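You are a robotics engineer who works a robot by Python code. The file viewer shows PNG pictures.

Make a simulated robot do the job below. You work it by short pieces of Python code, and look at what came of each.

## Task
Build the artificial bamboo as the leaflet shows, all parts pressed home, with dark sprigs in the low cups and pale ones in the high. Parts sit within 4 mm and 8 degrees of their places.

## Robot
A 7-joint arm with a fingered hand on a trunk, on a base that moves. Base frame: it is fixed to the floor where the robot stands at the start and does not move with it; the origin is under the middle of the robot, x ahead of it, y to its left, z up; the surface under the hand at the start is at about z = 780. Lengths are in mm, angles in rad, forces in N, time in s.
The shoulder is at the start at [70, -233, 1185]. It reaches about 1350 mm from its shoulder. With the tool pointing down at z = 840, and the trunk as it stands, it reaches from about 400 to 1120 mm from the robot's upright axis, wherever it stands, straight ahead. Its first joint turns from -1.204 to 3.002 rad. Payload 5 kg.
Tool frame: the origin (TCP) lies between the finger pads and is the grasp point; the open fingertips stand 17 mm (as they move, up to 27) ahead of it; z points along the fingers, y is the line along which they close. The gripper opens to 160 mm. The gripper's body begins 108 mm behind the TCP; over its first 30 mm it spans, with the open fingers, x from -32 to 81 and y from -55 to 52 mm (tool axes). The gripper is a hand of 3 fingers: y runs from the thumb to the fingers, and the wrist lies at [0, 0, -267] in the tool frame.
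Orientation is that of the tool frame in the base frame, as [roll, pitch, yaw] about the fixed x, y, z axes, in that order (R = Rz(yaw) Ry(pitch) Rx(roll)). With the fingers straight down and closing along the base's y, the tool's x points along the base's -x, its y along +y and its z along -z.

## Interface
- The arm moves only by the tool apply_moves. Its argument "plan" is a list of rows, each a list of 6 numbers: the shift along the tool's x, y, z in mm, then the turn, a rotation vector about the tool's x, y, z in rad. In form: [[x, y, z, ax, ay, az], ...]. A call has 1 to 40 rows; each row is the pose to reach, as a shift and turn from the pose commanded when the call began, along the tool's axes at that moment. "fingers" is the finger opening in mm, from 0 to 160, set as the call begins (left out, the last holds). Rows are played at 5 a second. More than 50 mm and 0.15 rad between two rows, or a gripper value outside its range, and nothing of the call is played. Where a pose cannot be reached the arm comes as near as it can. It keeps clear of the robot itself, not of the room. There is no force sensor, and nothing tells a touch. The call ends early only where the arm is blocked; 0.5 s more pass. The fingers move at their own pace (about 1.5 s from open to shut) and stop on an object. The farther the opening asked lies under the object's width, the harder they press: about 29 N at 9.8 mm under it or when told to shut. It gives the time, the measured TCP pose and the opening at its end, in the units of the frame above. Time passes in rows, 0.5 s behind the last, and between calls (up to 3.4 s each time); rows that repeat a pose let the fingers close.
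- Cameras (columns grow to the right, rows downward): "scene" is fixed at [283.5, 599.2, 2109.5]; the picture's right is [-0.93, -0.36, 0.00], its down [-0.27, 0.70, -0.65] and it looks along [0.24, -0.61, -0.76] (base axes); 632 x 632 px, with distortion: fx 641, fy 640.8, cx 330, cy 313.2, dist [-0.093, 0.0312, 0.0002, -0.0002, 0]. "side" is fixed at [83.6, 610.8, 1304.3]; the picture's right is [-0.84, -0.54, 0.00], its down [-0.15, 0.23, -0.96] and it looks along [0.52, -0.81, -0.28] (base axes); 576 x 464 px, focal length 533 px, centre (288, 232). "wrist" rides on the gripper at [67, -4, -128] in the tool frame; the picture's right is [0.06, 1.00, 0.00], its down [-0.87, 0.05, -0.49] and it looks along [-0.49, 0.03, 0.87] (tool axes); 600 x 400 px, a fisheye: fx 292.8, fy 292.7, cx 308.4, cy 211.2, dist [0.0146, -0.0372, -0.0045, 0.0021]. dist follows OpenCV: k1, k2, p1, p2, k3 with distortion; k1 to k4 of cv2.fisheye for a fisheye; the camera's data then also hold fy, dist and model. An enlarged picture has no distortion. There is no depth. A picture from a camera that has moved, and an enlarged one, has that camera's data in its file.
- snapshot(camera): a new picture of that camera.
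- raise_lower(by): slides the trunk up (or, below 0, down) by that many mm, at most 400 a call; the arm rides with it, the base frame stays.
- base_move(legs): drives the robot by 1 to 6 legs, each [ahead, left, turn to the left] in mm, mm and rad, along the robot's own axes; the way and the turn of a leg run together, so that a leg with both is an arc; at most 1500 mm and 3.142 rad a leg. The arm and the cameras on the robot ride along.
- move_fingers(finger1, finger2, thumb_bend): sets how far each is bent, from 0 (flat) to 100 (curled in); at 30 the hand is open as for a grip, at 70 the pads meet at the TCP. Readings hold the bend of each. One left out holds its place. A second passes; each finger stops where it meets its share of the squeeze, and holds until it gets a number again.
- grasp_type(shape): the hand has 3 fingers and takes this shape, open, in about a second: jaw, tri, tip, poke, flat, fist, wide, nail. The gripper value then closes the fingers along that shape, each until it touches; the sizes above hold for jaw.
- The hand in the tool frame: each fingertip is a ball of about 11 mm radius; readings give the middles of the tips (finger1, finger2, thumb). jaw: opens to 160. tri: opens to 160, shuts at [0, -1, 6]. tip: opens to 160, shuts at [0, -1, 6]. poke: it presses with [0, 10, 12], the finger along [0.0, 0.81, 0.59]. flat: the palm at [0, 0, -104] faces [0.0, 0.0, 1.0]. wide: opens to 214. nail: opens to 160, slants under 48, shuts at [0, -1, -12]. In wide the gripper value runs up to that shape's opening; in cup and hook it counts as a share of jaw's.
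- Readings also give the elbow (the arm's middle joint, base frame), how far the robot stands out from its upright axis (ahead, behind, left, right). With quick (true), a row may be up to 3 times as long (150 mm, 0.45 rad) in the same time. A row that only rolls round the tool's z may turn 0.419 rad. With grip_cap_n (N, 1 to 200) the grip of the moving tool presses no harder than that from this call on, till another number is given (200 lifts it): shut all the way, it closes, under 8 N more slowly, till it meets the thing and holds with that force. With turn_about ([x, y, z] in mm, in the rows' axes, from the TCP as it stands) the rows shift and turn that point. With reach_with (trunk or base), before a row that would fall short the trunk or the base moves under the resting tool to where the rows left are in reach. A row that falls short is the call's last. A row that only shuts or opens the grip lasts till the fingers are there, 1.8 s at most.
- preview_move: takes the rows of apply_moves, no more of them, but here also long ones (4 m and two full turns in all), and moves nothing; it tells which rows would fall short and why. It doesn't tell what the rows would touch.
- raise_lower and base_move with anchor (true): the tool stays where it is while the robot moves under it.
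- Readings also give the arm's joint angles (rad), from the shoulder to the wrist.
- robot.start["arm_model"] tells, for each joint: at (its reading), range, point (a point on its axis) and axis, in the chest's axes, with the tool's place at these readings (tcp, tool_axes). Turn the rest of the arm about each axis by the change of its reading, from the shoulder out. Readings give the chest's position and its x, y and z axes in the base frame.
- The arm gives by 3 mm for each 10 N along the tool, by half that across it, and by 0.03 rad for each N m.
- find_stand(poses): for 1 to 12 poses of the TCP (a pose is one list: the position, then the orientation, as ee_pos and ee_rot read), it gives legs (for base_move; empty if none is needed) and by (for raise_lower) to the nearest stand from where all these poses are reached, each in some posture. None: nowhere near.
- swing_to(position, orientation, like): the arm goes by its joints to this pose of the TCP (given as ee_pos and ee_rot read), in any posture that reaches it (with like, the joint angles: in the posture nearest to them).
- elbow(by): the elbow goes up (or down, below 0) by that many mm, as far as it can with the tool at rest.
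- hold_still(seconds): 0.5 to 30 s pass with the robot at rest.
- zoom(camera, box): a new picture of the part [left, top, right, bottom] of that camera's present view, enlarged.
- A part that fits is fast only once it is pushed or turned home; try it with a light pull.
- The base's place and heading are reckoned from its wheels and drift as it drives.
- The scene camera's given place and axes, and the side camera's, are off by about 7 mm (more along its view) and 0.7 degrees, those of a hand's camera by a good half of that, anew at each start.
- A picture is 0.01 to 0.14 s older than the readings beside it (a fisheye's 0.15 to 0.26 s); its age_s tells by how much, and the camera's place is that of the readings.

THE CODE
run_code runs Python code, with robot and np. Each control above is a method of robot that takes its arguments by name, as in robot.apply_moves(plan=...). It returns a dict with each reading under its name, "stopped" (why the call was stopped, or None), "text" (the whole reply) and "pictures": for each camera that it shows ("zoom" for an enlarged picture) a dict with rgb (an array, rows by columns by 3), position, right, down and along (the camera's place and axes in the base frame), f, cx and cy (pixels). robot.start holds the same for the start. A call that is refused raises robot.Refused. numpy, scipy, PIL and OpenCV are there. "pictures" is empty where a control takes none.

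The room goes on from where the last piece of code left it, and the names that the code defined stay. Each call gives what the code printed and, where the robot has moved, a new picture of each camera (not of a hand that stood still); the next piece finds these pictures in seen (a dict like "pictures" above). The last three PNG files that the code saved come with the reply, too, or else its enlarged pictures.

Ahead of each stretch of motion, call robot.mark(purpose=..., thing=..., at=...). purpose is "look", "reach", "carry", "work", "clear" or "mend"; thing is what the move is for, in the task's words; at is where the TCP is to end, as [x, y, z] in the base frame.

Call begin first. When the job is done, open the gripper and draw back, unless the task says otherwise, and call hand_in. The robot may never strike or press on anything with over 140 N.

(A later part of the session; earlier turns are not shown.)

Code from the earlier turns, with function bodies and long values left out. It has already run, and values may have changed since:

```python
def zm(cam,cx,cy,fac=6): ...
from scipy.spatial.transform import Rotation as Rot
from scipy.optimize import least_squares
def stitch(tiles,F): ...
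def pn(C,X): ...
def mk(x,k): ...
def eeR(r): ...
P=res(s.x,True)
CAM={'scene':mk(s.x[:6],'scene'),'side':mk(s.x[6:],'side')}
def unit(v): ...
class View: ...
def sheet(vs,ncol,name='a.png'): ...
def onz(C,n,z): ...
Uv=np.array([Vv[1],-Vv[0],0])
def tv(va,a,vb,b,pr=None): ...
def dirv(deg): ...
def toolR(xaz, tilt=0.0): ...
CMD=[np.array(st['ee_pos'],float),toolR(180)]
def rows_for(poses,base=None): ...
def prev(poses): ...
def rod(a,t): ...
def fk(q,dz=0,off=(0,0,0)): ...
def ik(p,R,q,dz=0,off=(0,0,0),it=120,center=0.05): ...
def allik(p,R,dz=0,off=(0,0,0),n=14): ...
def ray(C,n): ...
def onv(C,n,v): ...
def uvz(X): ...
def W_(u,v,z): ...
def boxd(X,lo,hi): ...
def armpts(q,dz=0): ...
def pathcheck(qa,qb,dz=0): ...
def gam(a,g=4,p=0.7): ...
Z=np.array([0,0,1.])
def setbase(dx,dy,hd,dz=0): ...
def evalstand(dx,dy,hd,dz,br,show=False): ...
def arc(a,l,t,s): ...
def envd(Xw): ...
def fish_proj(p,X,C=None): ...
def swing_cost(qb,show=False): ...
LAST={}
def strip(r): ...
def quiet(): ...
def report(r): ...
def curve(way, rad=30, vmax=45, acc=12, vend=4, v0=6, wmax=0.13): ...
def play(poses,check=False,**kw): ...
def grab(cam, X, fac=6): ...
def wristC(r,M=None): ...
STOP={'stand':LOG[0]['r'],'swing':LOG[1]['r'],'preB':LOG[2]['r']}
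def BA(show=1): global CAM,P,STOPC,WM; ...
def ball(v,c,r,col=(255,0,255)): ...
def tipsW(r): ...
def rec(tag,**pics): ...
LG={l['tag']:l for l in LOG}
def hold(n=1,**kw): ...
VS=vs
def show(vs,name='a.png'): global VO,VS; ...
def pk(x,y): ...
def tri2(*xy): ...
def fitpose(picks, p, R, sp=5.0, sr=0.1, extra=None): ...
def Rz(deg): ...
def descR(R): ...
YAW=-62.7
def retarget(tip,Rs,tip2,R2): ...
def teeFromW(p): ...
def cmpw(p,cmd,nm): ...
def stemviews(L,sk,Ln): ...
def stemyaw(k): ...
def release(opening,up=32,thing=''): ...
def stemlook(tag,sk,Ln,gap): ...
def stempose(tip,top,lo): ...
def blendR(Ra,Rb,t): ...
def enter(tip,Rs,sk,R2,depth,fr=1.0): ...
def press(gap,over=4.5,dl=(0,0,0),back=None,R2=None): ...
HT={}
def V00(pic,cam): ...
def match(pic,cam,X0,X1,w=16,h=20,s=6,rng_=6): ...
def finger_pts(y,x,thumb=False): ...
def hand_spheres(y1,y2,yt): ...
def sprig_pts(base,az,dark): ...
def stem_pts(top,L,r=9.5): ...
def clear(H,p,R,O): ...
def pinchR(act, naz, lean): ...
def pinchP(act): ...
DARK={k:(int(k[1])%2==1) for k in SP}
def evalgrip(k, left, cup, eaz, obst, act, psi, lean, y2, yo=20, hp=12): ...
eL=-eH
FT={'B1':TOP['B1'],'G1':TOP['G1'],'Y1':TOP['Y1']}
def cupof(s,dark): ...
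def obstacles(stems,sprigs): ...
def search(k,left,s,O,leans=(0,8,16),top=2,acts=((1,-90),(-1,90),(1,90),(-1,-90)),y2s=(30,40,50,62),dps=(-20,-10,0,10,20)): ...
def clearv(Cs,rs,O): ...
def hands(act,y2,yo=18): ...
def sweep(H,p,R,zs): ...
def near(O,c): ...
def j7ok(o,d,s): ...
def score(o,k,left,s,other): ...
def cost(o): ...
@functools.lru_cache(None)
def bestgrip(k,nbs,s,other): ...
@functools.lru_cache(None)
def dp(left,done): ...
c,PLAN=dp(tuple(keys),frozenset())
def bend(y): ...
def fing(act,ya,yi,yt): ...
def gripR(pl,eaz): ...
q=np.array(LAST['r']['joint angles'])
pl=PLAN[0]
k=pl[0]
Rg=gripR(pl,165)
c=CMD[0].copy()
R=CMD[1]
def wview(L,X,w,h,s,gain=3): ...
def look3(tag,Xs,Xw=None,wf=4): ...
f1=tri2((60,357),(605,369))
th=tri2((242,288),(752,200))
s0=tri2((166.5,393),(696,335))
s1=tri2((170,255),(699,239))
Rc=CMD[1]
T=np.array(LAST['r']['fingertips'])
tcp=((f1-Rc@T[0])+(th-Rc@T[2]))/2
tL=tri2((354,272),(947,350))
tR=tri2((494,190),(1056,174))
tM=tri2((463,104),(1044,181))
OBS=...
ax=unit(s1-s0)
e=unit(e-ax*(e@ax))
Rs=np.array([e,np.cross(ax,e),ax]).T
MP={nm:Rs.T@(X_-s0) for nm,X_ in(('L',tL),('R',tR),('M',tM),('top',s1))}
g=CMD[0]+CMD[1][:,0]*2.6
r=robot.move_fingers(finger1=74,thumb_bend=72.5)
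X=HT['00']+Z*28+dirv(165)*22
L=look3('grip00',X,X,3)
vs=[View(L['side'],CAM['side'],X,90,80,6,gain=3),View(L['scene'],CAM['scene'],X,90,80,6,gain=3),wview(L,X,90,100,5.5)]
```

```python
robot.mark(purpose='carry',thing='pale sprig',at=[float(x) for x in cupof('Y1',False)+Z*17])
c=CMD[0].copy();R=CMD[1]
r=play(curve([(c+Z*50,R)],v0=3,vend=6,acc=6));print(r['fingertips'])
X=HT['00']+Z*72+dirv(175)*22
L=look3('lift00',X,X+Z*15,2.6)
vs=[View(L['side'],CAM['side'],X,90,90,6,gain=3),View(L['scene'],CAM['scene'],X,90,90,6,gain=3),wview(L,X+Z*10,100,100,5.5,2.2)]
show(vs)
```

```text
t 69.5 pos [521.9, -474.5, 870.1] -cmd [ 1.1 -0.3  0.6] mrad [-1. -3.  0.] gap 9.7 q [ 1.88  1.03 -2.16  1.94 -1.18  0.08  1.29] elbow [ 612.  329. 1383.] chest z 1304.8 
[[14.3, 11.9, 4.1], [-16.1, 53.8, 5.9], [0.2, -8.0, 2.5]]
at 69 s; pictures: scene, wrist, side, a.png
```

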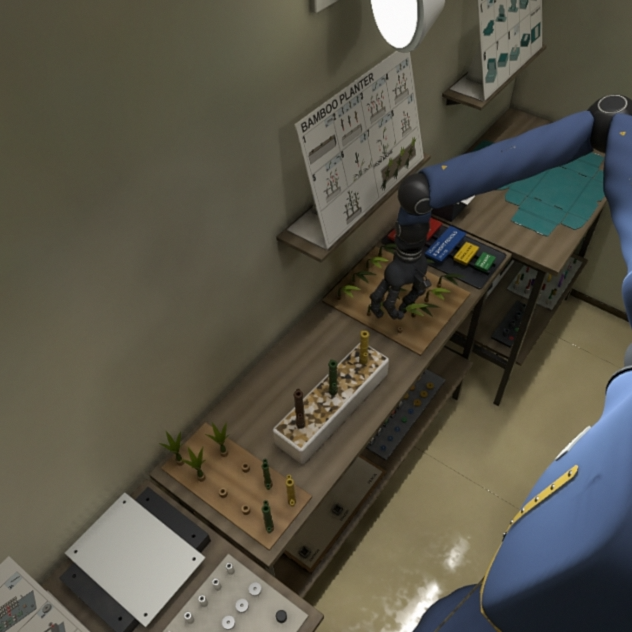

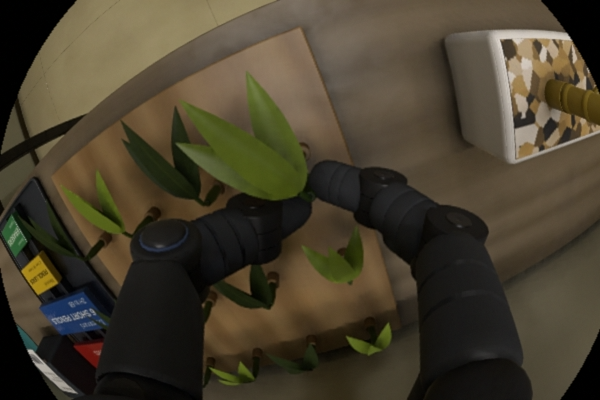

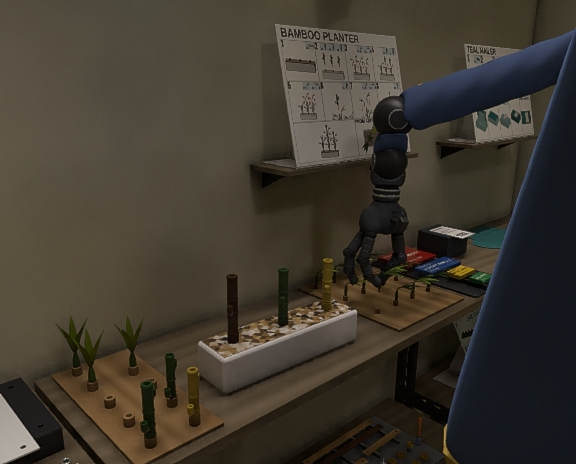

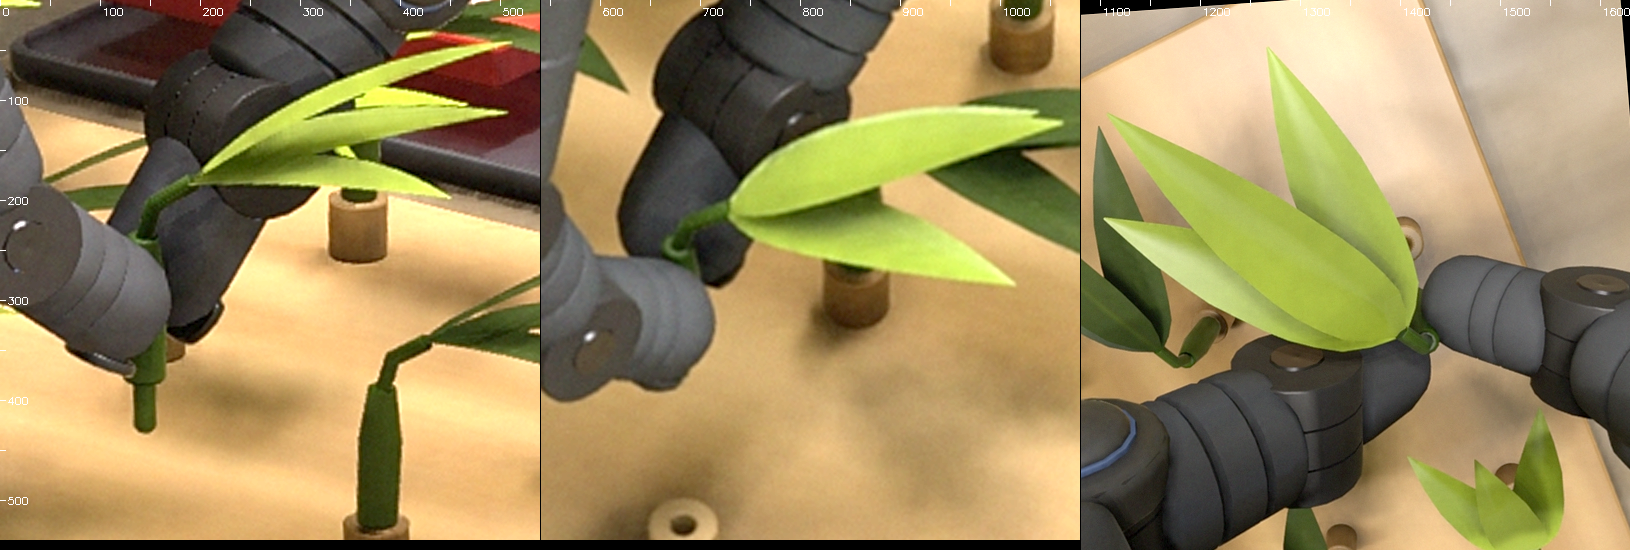

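```python
SM={False:dict(L=np.array([57.95,-17.68,47.55]),R=np.array([57.95,17.68,47.55]),M=np.array([63.5,0,68.2]),top=np.array([0,0,25.5]),sh=np.zeros(3),tip=np.array([0,0,-9.3]))}
SOBS=[]
def fitspr(dark,picks,p,R,wsig=1.0,store=True,axis=()):
    # picks: name -> list of sheet coordinates; axis: sheet points that lie on the shank's axis
    obs=[(nm,)+pk(*xy) for nm,l in picks.items() for xy in l];axo=[pk(*xy) for xy in axis];M=SM[dark]
    isw=lambda C: np.linalg.norm(C[0]-p)<400
    def res(x):
        Rr=Rot.from_rotvec(x[3:6]).as_matrix()@R;o=[x[:3]/20,x[3:6]/0.5,x[6:9]/wsig,x[9:12]/0.004]
        for nm,C,n,_ in obs:
            X=p+x[:3]+Rr@M[nm];sg=0.3
            if isw(C): C=(C[0]+x[6:9],Rot.from_rotvec(x[9:12]).as_matrix()@C[1]);sg=0.2
            o.append((pn(C,X)-n)*np.linalg.norm(X-C[0])/sg)
        for C,n,_ in axo:
            w=unit(np.cross(ray(C,n),Rr[:,2]));o.append([w@(p+x[:3]-C[0])/0.2])
        return np.concatenate(o)
    s=least_squares(res,np.zeros(12),x_scale=([1]*3+[.02]*3)*2);x=s.x
    p2,R2=p+x[:3],Rot.from_rotvec(x[3:6]).as_matrix()@R
    print('   res',{o[0]+str(i):s.fun[12+2*i:14+2*i].round(1).tolist() for i,o in enumerate(obs) if np.abs(s.fun[12+2*i:14+2*i]).max()>1.2},'wrist shift',x[6:9].round(1))
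    print('   shoulder',p2,'tip',p2+R2@M['tip'],descR(R2))
    if store: SOBS.append((dark,[(o[0],o[1],o[2]) for o in obs],p2,R2))
    return p2,R2
ps,Rs=fitspr(False,dict(L=[(451,198),(1017,286),(1268,46)],R=[(508,112),(1063,122),(1103,218)],M=[(511,44),(1038,112),(1108,114)],top=[(143,238),(679,247),(1427,343)],sh=[(146,377)],tip=[(145.5,430)]),HT['00']+Z*50,Rz(178))
print('in tool',CMD[1].T@(ps+Rs@[0,0,12]-CMD[0]))
vs=VS
for v in vs: v.dots(np.array([ps+Rs@m for m in SM[False].values()]),(255,0,255),1.5)
print(vs[0].proj(ps+Rs@SM[False]['tip']),vs[0].proj(ps),vs[0].proj(ps+Rs@SM[False]['top']))
quiet()
```

```text
res {'L0': [-1.8, -2.5], 'L1': [-1.8, -2.1], 'L2': [0.6, 1.5], 'R3': [-0.7, 1.4], 'R4': [-12.5, -4.6], 'R5': [0.8, -2.1], 'M6': [-0.4, -2.4], 'M7': [12.4, 7.6], 'M8': [-1.3, 0.1], 'top9': [1.0, 1.3], 'sh12': [1.1, 1.4], 'tip13': [2.2, -0.2]} wrist shift [ 0.2  0.8 -1.3]
   shoulder [ 516.93 -468.41  852.25] tip [ 516.97 -468.89  842.96] yaw -176.5 tilt (x,y) deg [-0.2  2.9]
in tool [6.91 2.2  5.66]
[149.27 429.37] [148.12 379.22] [144.95 240.18]
at 69 s; pictures: q.png
```

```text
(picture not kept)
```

```python
SOBS.clear()
ps,Rs=fitspr(False,dict(L=[(451,198),(1017,286),(1268,46)],R=[(508,112),(1038,112),(1103,218)],M=[(511,44),(1063,122),(1108,114)],top=[(143,238),(679,247),(1427,343)],sh=[(146,377)],tip=[(145.5,430)]),HT['00']+Z*50,Rz(178))
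L=LG['pre00'];X=HT['00']+Z*40+dirv(165)*35
show([View(L['side'],CAM['side'],X,80,66,7,gain=2.3),View(L['scene'],CAM['scene'],X,80,66,7,gain=2.3),View(L['wristb'],wristC(L['r']),X,76,90,6,gain=2,up=eeR(L['r'])[:,0])])
for a,b in(((1056,174),(1044,181)),((1044,181),(1056,174))):
    tri2((494,190),a);tri2((463,104),b)
fitspr(False,dict(L=[(354,272),(947,350),(1382,76)],R=[(494,190),(1044,181),(1167,178)],M=[(463,104),(1056,174),(1219,79)],top=[(92,267),(632,213)],sh=[(87.5,430),(627.5,326)]),HT['00'],Rz(165))
def refit(dark,show_=True):
    looks=[s for s in SOBS if s[0]==dark];M0=SM[dark]
    def model(m): return dict(L=M0['L']+[m[0],-m[1],m[2]],R=M0['R']+[m[0],m[1],m[2]],M=M0['M']+[m[3],0,m[4]],top=M0['top']+[0,0,m[5]],sh=np.zeros(3),tip=M0['tip']+[0,0,m[6]])
    def res(x):
        M=model(x[:7]);o=[x[:7]/3]
        for i,(_,obs,p,R) in enumerate(looks):
            y=x[7+12*i:19+12*i];Rr=Rot.from_rotvec(y[3:6]).as_matrix()@R;o+=[y[6:9]/1.0,y[9:12]/0.004]
            for nm,C,n in obs:
                X=p+y[:3]+Rr@M[nm];sg=0.3
                if np.linalg.norm(C[0]-p)<400: C=(C[0]+y[6:9],Rot.from_rotvec(y[9:12]).as_matrix()@C[1]);sg=0.2
                o.append((pn(C,X)-n)*np.linalg.norm(X-C[0])/sg)
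        return np.concatenate(o)
    s=least_squares(res,np.zeros(7+12*len(looks)),x_scale=[1]*7+([1]*3+[.02]*3)*2*len(looks),loss='soft_l1');SM[dark]=model(s.x[:7])
    print('model',SM[dark],'rms',np.sqrt(np.mean(s.fun**2)).round(2),'max',np.abs(s.fun).max().round(1))
    out=[]
    for i,(_,obs,p,R) in enumerate(looks): y=s.x[7+12*i:19+12*i];out.append((p+y[:3],Rot.from_rotvec(y[3:6]).as_matrix()@R))
    return out
o=refit(False);ps,Rs=o[0];print(ps,descR(Rs),o[1][0],descR(o[1][1]));print('in tool',CMD[1].T@(ps+Rs@[0,0,12]-CMD[0]))
quiet()
```

```text
res {'L1': [-0.4, -1.6], 'L2': [-1.1, 1.5], 'R3': [-1.4, 0.6], 'R5': [1.3, -0.4], 'M8': [-0.6, -1.3], 'top9': [0.3, 1.3], 'tip13': [1.4, -1.4]} wrist shift [-0.1  0.7 -1.2]
   shoulder [ 517.35 -468.78  852.33] tip [ 517.49 -469.45  843.05] yaw -175.2 tilt (x,y) deg [-0.8  4.1]
   tri [ 454.22 -472.42  849.17] res mm [0.4, 0.39]
   tri [ 452.71 -453.88  869.24] res mm [0.21, 0.21]
   tri [ 454.82 -471.26  849.29] res mm [0.62, 0.6]
   tri [ 452.11 -455.    869.15] res mm [1.21, 1.18]
   res {'L0': [0.6, -1.7], 'L1': [0.5, -1.4], 'R4': [4.7, -1.8], 'R5': [1.5, 0.0], 'M7': [-6.5, 2.7], 'top10': [-0.9, 1.2], 'sh11': [0.1, -1.4]} wrist shift [ 0.  -0.1 -1.9]
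   shoulder [ 516.67 -470.49  803.51] tip [ 517.03 -470.55  794.22] yaw 165.4 tilt (x,y) deg [-2.2  0.4]
model {'L': array([ 57.9 , -18.09,  47.88]), 'R': array([57.9 , 18.09, 47.88]), 'M': array([63.15,  0.  , 68.8 ]), 'top': array([ 0.  ,  0.  , 25.92]), 'sh': array([0., 0., 0.]), 'tip': array([ 0.  ,  0.  , -9.78])} rms 1.23 max 7.2
[ 517.48 -468.62  852.35] yaw -175.1 tilt (x,y) deg [-1.2  4. ] [ 516.74 -470.86  803.16] yaw 165.4 tilt (x,y) deg [-2.4  0.7]
in tool [6.65 2.45 5.58]
at 69 s; pictures: a.png, q.png
```

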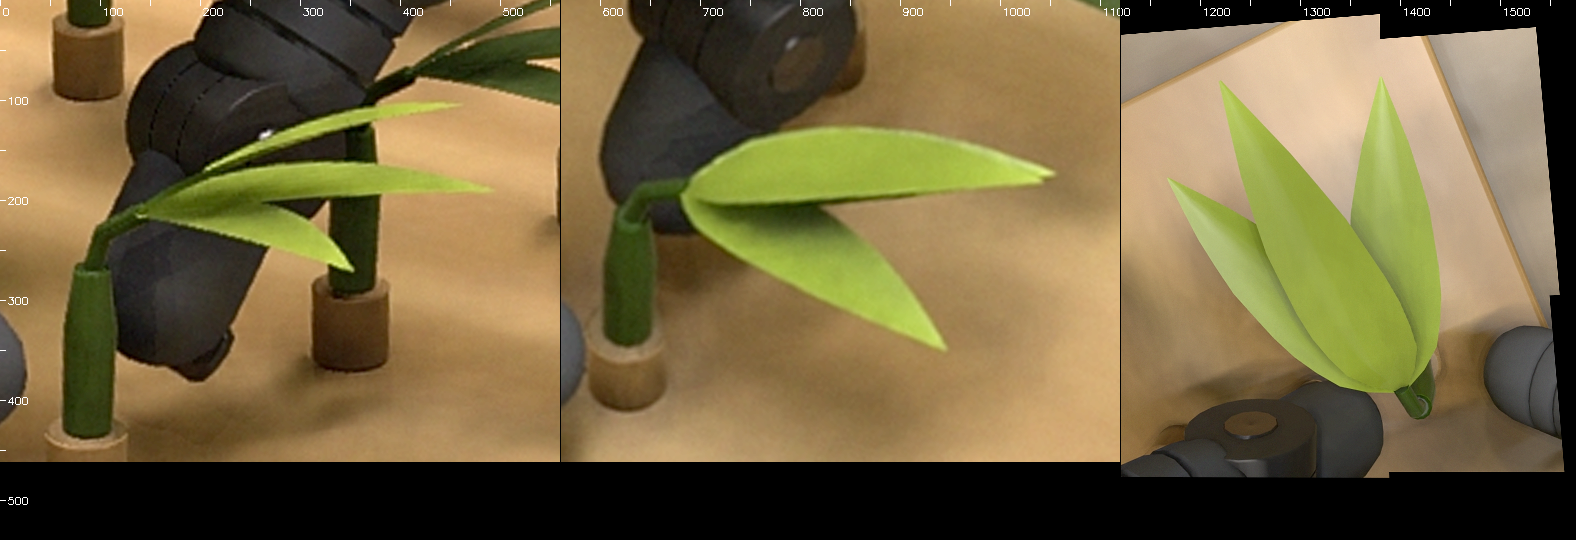

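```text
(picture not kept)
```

```python
SOBS.pop()
fitspr(False,dict(L=[(354,272),(947,350),(1382,76)],R=[(494,190),(1056,174),(1167,178)],M=[(463,104),(1044,181),(1219,79)],top=[(92,267),(632,213)],sh=[(87.5,430),(627.5,326)]),HT['00'],Rz(165))
o=refit(False);ps,Rs=o[0];print(ps,descR(Rs),o[1][0],descR(o[1][1]))
def stemsheet(ks_):
    vs=[]
    for k in ks_:
        X=FT[k]-Z*27
        for cam in('side','scene'):
            v=View(grab(cam,X),CAM[cam],X,30,78,8,gain=3.2)
            v.circ(FT[k],5.6,(0,255,255),n=12).circ(cupof(k,True),3.4,(0,255,255),n=8).circ(cupof(k,False),5,(255,0,255),n=12);vs.append(v)
    show(vs)
stemsheet(['B1','G1','Y1'])
```

```text
res {'R3': [2.1, 0.8]} wrist shift [ 0.5  0.2 -0.7]
   shoulder [ 516.68 -470.83  803.24] tip [ 517.08 -470.98  793.47] yaw 165.4 tilt (x,y) deg [-2.3  0.9]
model {'L': array([ 57.95, -18.15,  48.01]), 'R': array([57.95, 18.15, 48.01]), 'M': array([63.21,  0.  , 68.8 ]), 'top': array([ 0.  ,  0.  , 25.94]), 'sh': array([0., 0., 0.]), 'tip': array([ 0.  ,  0.  , -9.72])} rms 0.5 max 2.4
[ 517.54 -468.66  852.26] yaw -175.2 tilt (x,y) deg [-1.2  3.9] [ 516.7  -470.88  803.18] yaw 165.3 tilt (x,y) deg [-2.4  0.8]
at 69 s; pictures: a.png
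```

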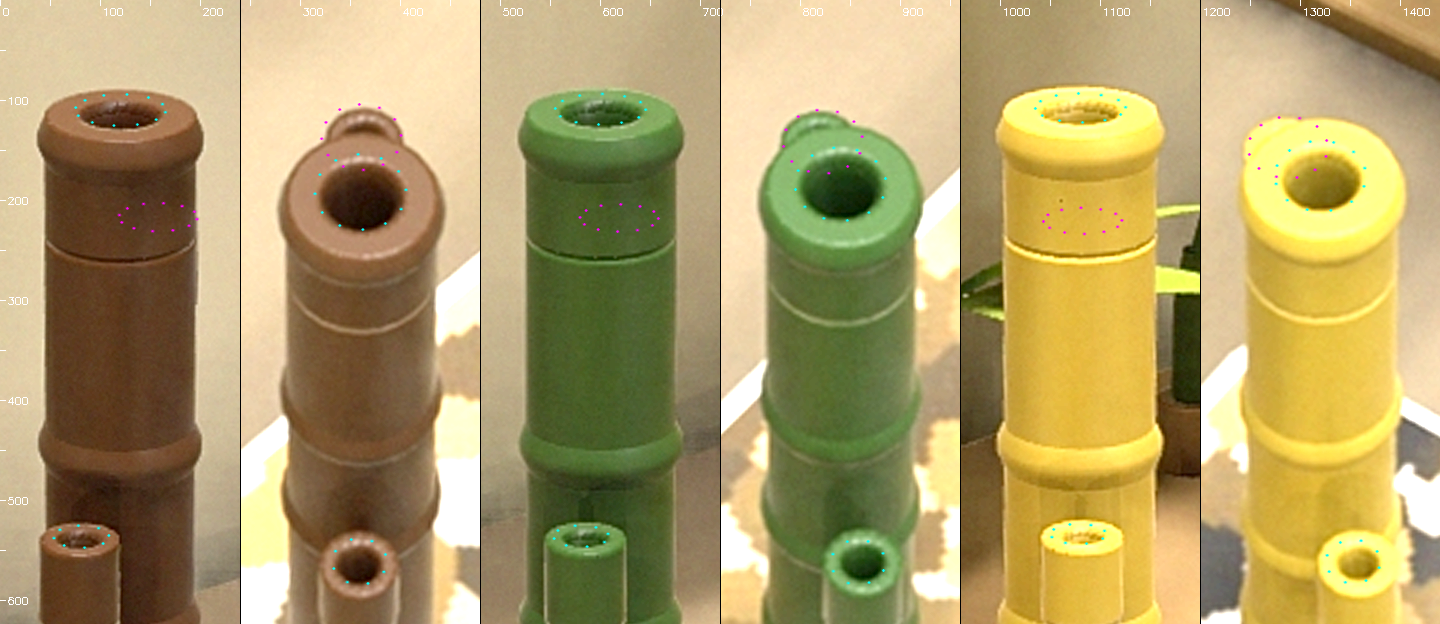

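```python
CUP={}
def setstem(k,top,lo):
    FT[k]=top;d=(top-lo)*[1,1,0];print(k,'yaw',round(np.degrees(np.arctan2(d[1],d[0])),1),'r',round(np.linalg.norm(d),1),'dz',round(top[2]-lo[2],1))
    CUP[k,True]=lo;CUP[k,False]=top+unit(d)*24-Z*23.6
setstem('B1',tri2((121,113),(362,196)),tri2((80,540),(360,565)))
setstem('G1',tri2((602,113),(841,185)),tri2((587,539),(864,564)))
setstem('Y1',tri2((1080,108),(1321,180)),tri2((1082,537),(1357,564)))
cup=CUP['Y1',False];tip=ps+Rs@SM[False]['tip']
h,Rh=retarget(tip,Rs,cup+Z*8,Rz(YAW))
Hc=hand_spheres(11,54,10);print('clear',clear(Hc,h-Z*18,Rh,obstacles(['B1','G1','Y1'],[])),uvz(h),Rh[:,2])
c=CMD[0].copy();R=CMD[1]
robot.mark(purpose='carry',thing='pale sprig',at=[float(x) for x in h-Z*18])
pp=curve([(np.r_[c[:2],915]-Uv*10,blendR(R,Rh,0.12)),(np.r_[h[:2],h[2]+45]+Uv*35,blendR(R,Rh,0.88)),(h+Z*20,Rh),(h,Rh)],rad=[30,25,14],v0=6,vend=3,wmax=0.145)
O=obstacles(['B1','G1','Y1'],[]);print(len(pp),min(clear(Hc,p,R_,O) for p,R_ in pp),min((envd(p+Hc[:,:3]@R_.T)-Hc[:,3]).min() for p,R_ in pp))
r=play(pp,check=True);print(r['fingertips'])
def sprlook(tag,cup,dark,hover,s=6.5):
    e=dirv(YAW+180*dark);X=cup+Z*(hover+34)+e*22;r=LAST['r']
    L=look3(tag,X,X+Z*15,2.4)
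    vs=[View(L['side'],CAM['side'],X,62,100,s,gain=3),View(L['scene'],CAM['scene'],X,62,110,s,gain=3),wview(L,X+Z*10,105,120,5.5,2.6)]
    for v in vs: v.circ(cup,5,(255,0,255),n=12)
    show(vs);return L
L=sprlook('hov00',cup,False,8)
```

```text
tri [629.35 -75.99 981.15] res mm [0.01, 0.01]
   tri [618.55 -54.65 933.81] res mm [0.08, 0.07]
B1 yaw -63.2 r 23.9 dz 47.3
   tri [ 594.82 -185.95  966.81] res mm [0.04, 0.04]
   tri [ 583.05 -164.47  919.87] res mm [0.02, 0.02]
G1 yaw -61.3 r 24.5 dz 46.9
   tri [ 559.61 -294.54  961.69] res mm [0.02, 0.02]
   tri [ 548.41 -273.99  913.83] res mm [0.02, 0.02]
Y1 yaw -61.4 r 23.4 dz 47.9
clear 5.76481407272502 [152.28 635.94 972.54] [-0.12 -0.07 -0.99]
23 11.121474618706529 36.11154088346807
t 74.4 pos [576.6, -309.9, 973.0] -cmd [ 0.7 -0.2  0.5] mrad [ 2.  1. -3.] gap 9.6 q [ 2.03  0.63 -2.17  1.97 -1.27  0.28 -0.29] elbow [ 452.  455. 1497.] chest z 1304.6 
[[14.3, 11.9, 4.1], [-16.1, 53.8, 5.9], [0.2, -8.0, 2.5]]
at 74 s; pictures: scene, wrist, side, a.png
```

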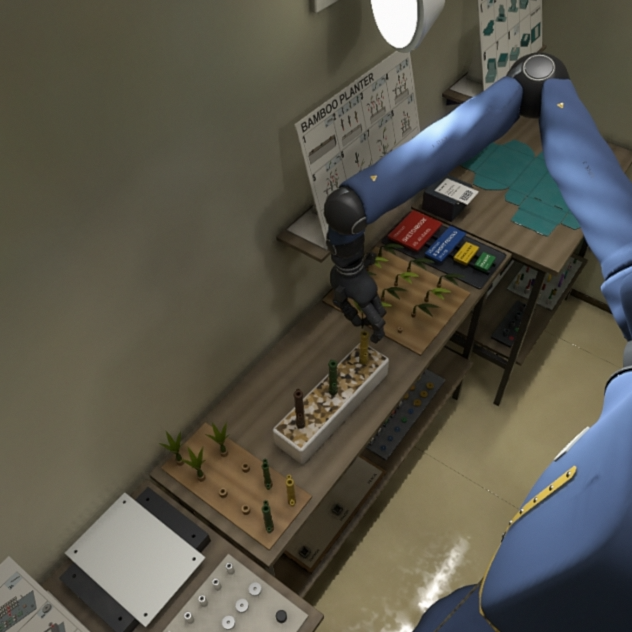

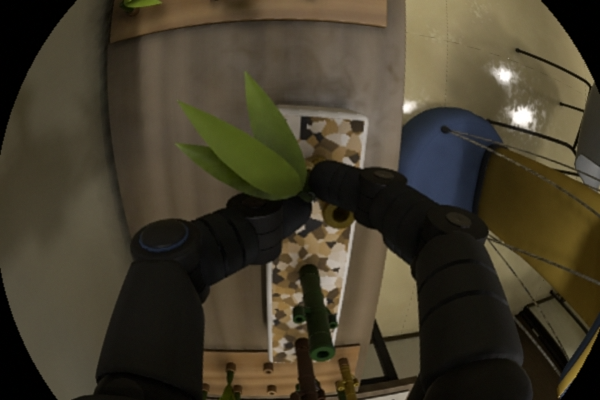

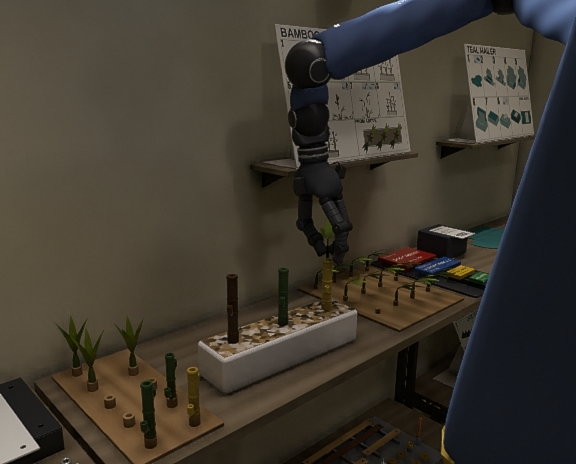

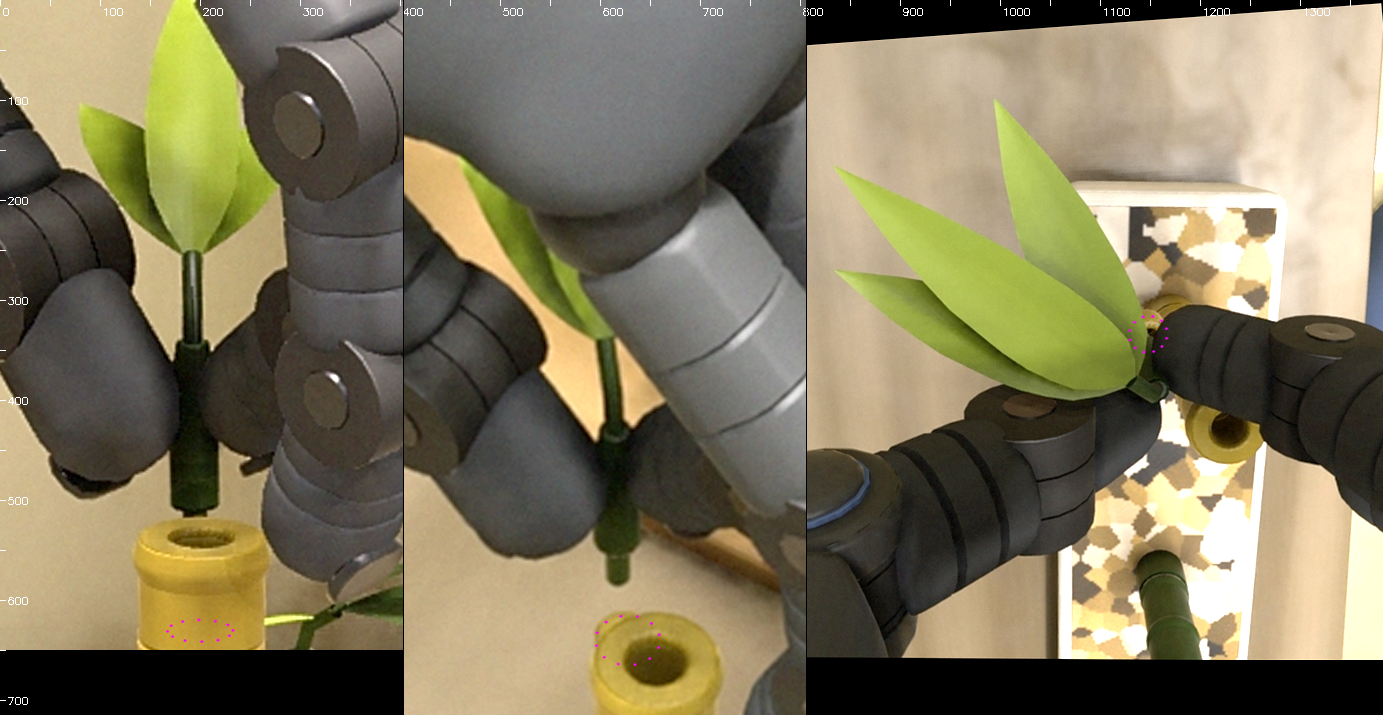

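```python
ps,Rs=fitspr(False,dict(R=[(80,104),(834,271)],L=[(995,98)],M=[(834,166)],top=[(192,345),(613,436),(1157,391)],sh=[(194.5,505),(617.5,535)],tip=[(618,576.5)]),cup+Z*18,Rz(YAW))
tip=ps+Rs@SM[False]['tip'];print('tip-cup',tip-cup)
L=LG['hov00'];L['w6']=grab('wrist',cup+Z*8,6);L2=dict(L,wrist=L['w6'])
vs=[wview(L2,cup+Z*8,45,45,12,4),View(L['scene'],CAM['scene'],cup+Z*8,36,45,12,gain=3),View(L['side'],CAM['side'],cup+Z*25,36,45,12,gain=3)]
for v in vs: v.circ(cup,5,(255,0,255),n=12).circ(FT['Y1'],5.6,(0,255,255),n=12).circ(tip,2,(255,0,0),n=8).circ(ps,3.75,(255,0,0),n=8)
show(vs)
```

```text
res {'top5': [0.6, -2.3], 'sh8': [-0.5, 2.1]} wrist shift [ 1.2 -1.8  0.5]
   shoulder [ 574.33 -320.1   956.19] tip [ 574.21 -320.25  946.48] yaw -62.9 tilt (x,y) deg [0.7 0.9]
tip-cup [ 3.12 -4.64  8.39]
at 74 s; pictures: a.png
```

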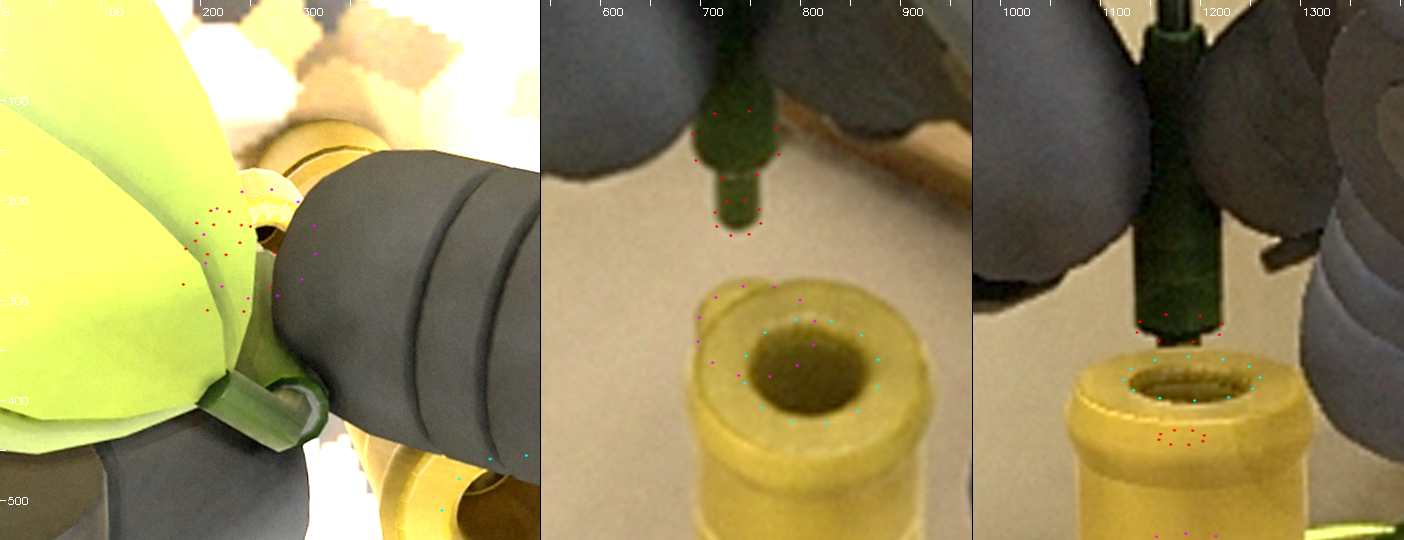

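```python
d=(cup-tip)*[0.9,0.9,0]+Z*(cup[2]+3-tip[2]);c=CMD[0].copy();R=CMD[1]
r=play([(c+d*[.5,.5,.2],R),(c+d*[.9,.9,.6],R),(c+d,R)])
def fitspr(dark,picks,p,R,wsig=1.5,store=True,axis=(),static=()):
    obs=[(nm,)+pk(*xy) for nm,l in picks.items() for xy in l];axo=[pk(*xy) for xy in axis];M=SM[dark];sto=[(np.asarray(X),)+pk(*xy) for X,xy in static]
    isw=lambda C: np.linalg.norm(C[0]-p)<400
    def res(x):
        Rr=Rot.from_rotvec(x[3:6]).as_matrix()@R;o=[x[:3]/20,x[3:6]/0.5,x[6:9]/wsig,x[9:12]/0.005]
        adj=lambda C:(C[0]+x[6:9],Rot.from_rotvec(x[9:12]).as_matrix()@C[1]) if isw(C) else C
        for nm,C,n,_ in obs:
            X=p+x[:3]+Rr@M[nm];o.append((pn(adj(C),X)-n)*np.linalg.norm(X-C[0])/(0.2 if isw(C) else 0.3))
        for X,C,n,_ in sto: o.append((pn(adj(C),X)-n)*np.linalg.norm(X-C[0])/0.3)
        for C,n,_ in axo:
            C=adj(C);w=unit(np.cross(ray(C,n),Rr[:,2]));o.append([w@(p+x[:3]-C[0])/0.2])
        return np.concatenate(o)
    s=least_squares(res,np.zeros(12),x_scale=([1]*3+[.02]*3)*2,loss='soft_l1',f_scale=1.5);x=s.x
    p2,R2=p+x[:3],Rot.from_rotvec(x[3:6]).as_matrix()@R
    nms=[o[0] for o in obs]+['static']*len(sto)
    print('   res',{nm+str(i):s.fun[12+2*i:14+2*i].round(1).tolist() for i,nm in enumerate(nms) if np.abs(s.fun[12+2*i:14+2*i]).max()>1.5},'wrist shift',x[6:9].round(1))
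    cov=np.linalg.inv(s.jac.T@s.jac);a=R2@M['tip'];J=np.c_[np.eye(3),-np.array([[0,-a[2],a[1]],[a[2],0,-a[0]],[-a[1],a[0],0]])]
    print('   tip',p2+a,'+-',np.sqrt(np.diag(J@cov[:6,:6]@J.T)).round(2),descR(R2))
    if store: SOBS.append((dark,[(o[0],o[1],o[2]) for o in obs],p2,R2))
    return p2,R2
def sprlook(tag,cup,dark,hover,s=7.5,stem=None):
    e=dirv(YAW+180*dark);X=cup+Z*(hover+34)+e*22;r=LAST['r']
    L=look3(tag,X,cup+Z*(hover+40)+e*12,2.3)
    vs=[View(L['side'],CAM['side'],X,50,100,s,gain=3),View(L['scene'],CAM['scene'],X,50,104,s,gain=3),wview(L,cup+Z*(hover+40)+e*14,112,112,7,2.6)]
    for v in vs: v.circ(cup,5,(255,0,255),n=12)
    show(vs);return L
L=sprlook('hov00b',cup,False,3)
```

```text
t 75.3 pos [573.2, -304.6, 967.8] -cmd [0.1 0.9 0.6] mrad [ 2.  1. -3.] gap 9.6 q [ 2.02  0.63 -2.17  1.98 -1.26  0.27 -0.28] elbow [ 454.  458. 1494.] chest z 1304.6
at 75 s; pictures: scene, wrist, side, a.png
```

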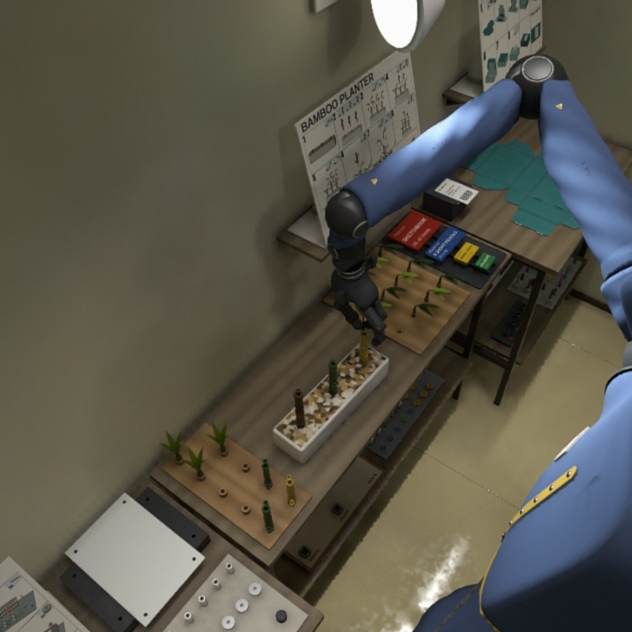

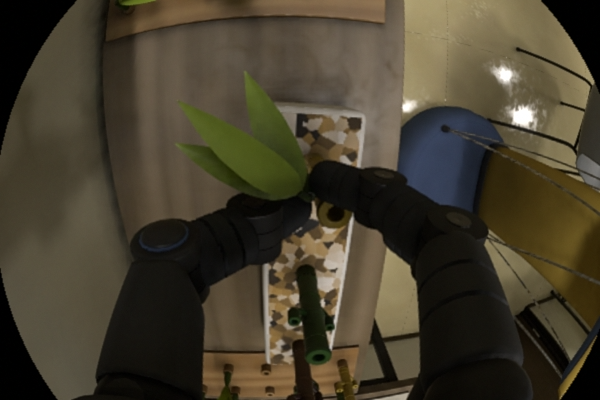

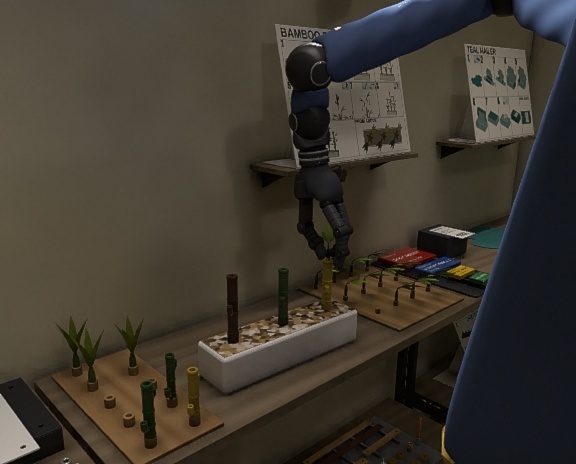

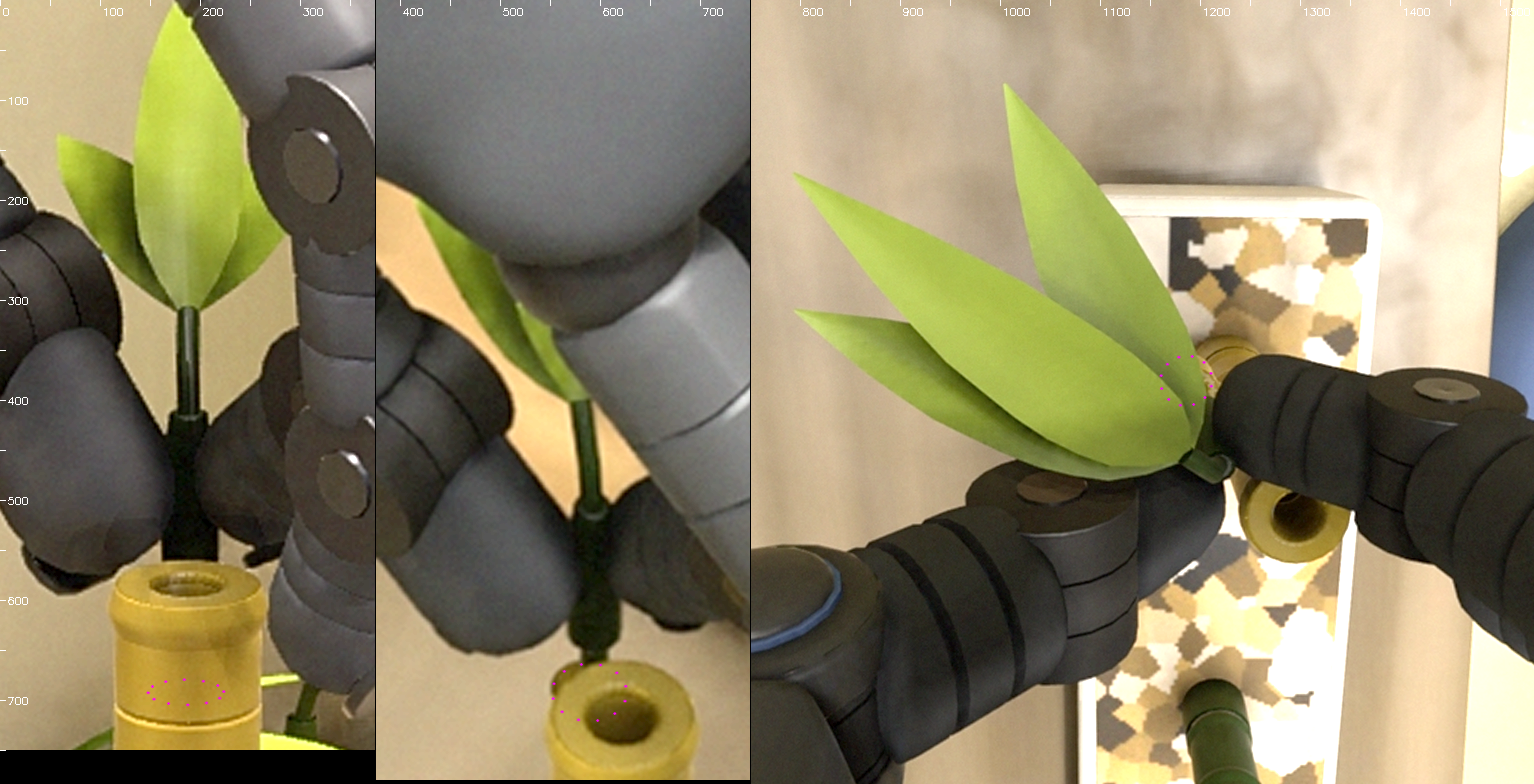

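```python
ps,Rs=fitspr(False,dict(R=[(58,135),(793,310)],L=[(1005,83)],M=[(793,172)],top=[(189,416),(593,513),(1214,467)],sh=[(594,629)]),cup+Z*13,Rz(YAW),axis=[(190,545)],static=[(FT['Y1'],(1295.5,513)),(P['p3']+[0,0,-.5],(1368,219))])
tip=ps+Rs@SM[False]['tip'];print('tip-cup',tip-cup)
fitspr(False,dict(R=[(58,135)],top=[(189,416),(593,513)],sh=[(594,629)]),cup+Z*13,Rs,axis=[(190,545)],store=False)
quiet()
```

```text
res {'R1': [-0.2, -1.6], 'top6': [1.7, -0.6], 'sh7': [0.2, 3.5], 'static8': [0.4, 5.3]} wrist shift [-0.5 -2.5  1.3]
   tip [ 570.04 -315.12  941.06] +- [0.27 0.39 0.29] yaw -62.8 tilt (x,y) deg [0.5 0.6]
tip-cup [-1.05  0.5   2.97]
   res {'top2': [-0.2, -1.8], 'sh3': [0.1, 1.7]} wrist shift [0. 0. 0.]
   tip [ 570.42 -316.25  940.49] +- [0.42 0.76 0.44] yaw -62.7 tilt (x,y) deg [0.5 0.8]
at 75 s; pictures: q.png
```

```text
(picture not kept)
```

```python
L=LG['hov00b'];L2=dict(L,wrist=grab('wrist',cup+Z*18+eL*8,6))
v=wview(L2,cup+Z*18+eL*8,50,50,14,3.5);v2=wview(L2,cup+Z*18+eL*8,50,50,14,3.5)
v2.circ(cup,5,(255,0,255),n=24).circ(cup,3.4,(255,0,255),n=16).circ(FT['Y1'],5.6,(0,255,255),n=24).circ(tip,2,(255,0,0),n=12).circ(ps,3.75,(255,0,0),n=16).circ(ps+Rs@SM[False]['top'],2.5,(255,0,0),n=12)
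show([v,v2])
```

```text
at 75 s; pictures: a.png
```

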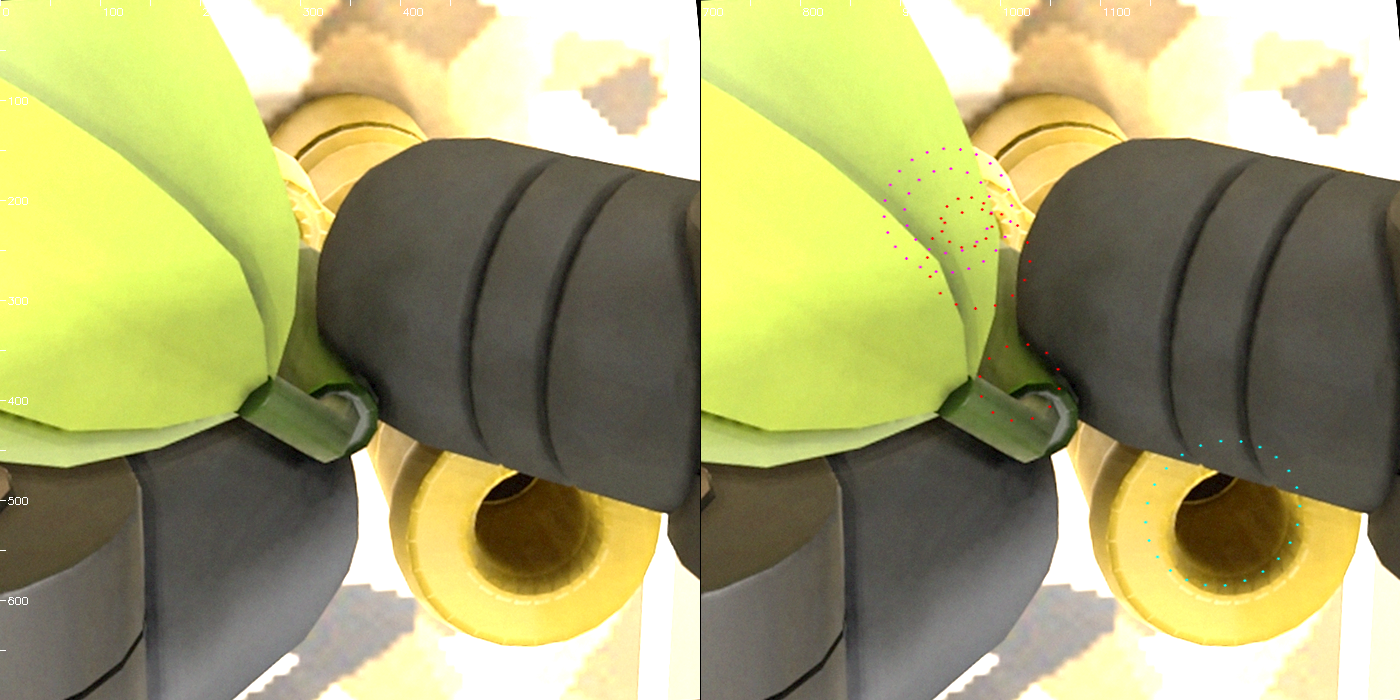

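```python
c=CMD[0].copy();R=CMD[1];dl=np.array([0.8,-1.5,0])
robot.mark(purpose='work',thing='pale sprig',at=[float(x) for x in c+dl-Z*16])
r=play([(c+dl*.7-Z*0.7,R),(c+dl-Z*2,R),(c+dl-Z*3.5,R),(c+dl-Z*5,R),(c+dl-Z*6.5,R)])
def inlook(tag,cup,dark,z):
    e=dirv(YAW+180*dark);X=cup+Z*(z+14);Xw=cup+Z*(z+8)-e*8;L=look3(tag,X,Xw,6)
    vs=[View(L['side'],CAM['side'],X,34,56,10,gain=3.5),View(L['scene'],CAM['scene'],X,34,56,10,gain=3.5),wview(L,Xw,50,50,11,3.5)]
    for v in vs[:2]: v.circ(cup,5,(255,0,255),n=12).circ(cup+Z*z,3.75,(255,0,0),n=10).circ(cup+Z*z+SM[dark]['top'],2.5,(255,0,0),n=10)
    show(vs);return L
L=inlook('in00',cup,False,9.7-3.5)
```

```text
t 76.6 pos [574.2, -305.6, 961.2] -cmd [0.3 1.4 0.5] mrad [ 4.  1. -3.] gap 9.6 q [ 2.02  0.62 -2.18  1.98 -1.25  0.27 -0.28] elbow [ 449.  456. 1489.] chest z 1304.9
at 77 s; pictures: scene, wrist, side, a.png
```

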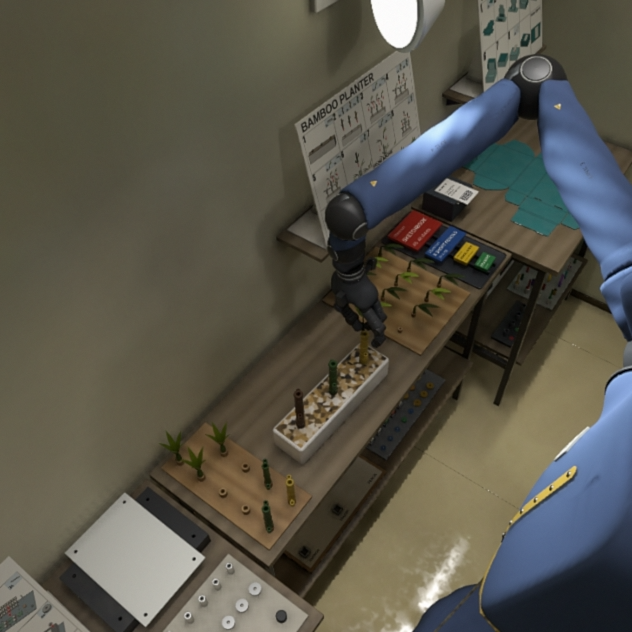

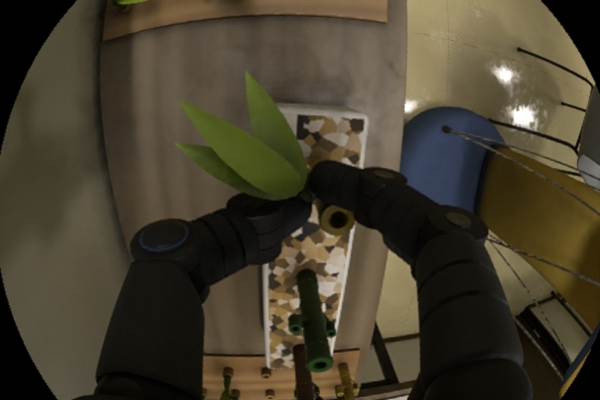

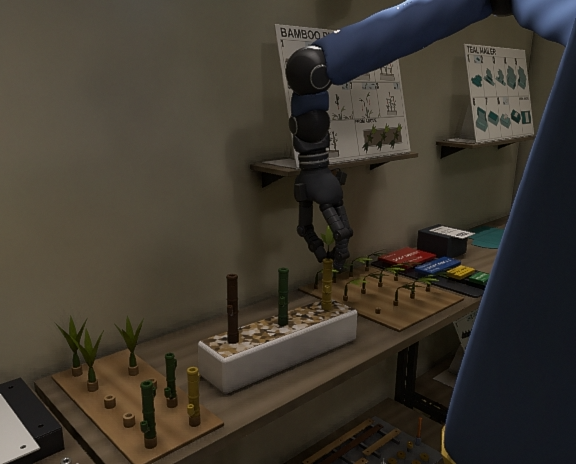

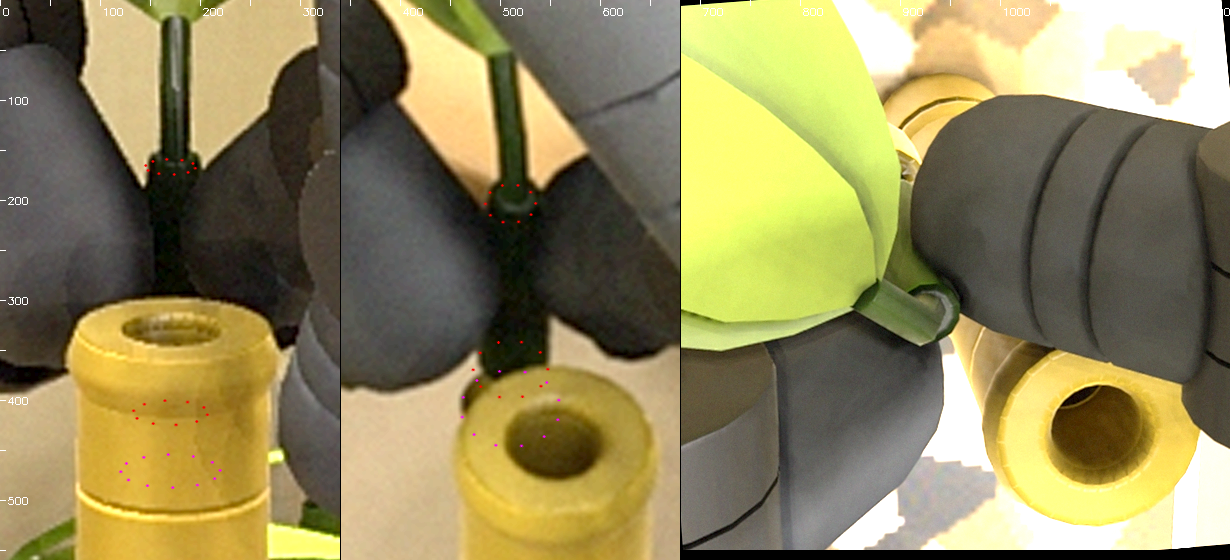

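```python
c=CMD[0].copy();R=CMD[1]
r=play([(c-Z*z,R) for z in(2.2,4.4,6.6,8.6,10.2,11)]);print(r['fingertips'])
L=inlook('pr00',cup,False,0)
```

```text
t 78.3 pos [573.4, -305.4, 953.5] -cmd [-0.5  1.6  3.8] mrad [-1. -1. -1.] gap 10.7 q [ 2.01  0.62 -2.18  1.98 -1.24  0.25 -0.28] elbow [ 447.  461. 1487.] chest z 1305.5 
[[15.3, 10.0, 3.6], [-16.1, 53.8, 5.9], [-0.2, -10.0, 4.4]]
at 78 s; pictures: scene, wrist, side, a.png
```

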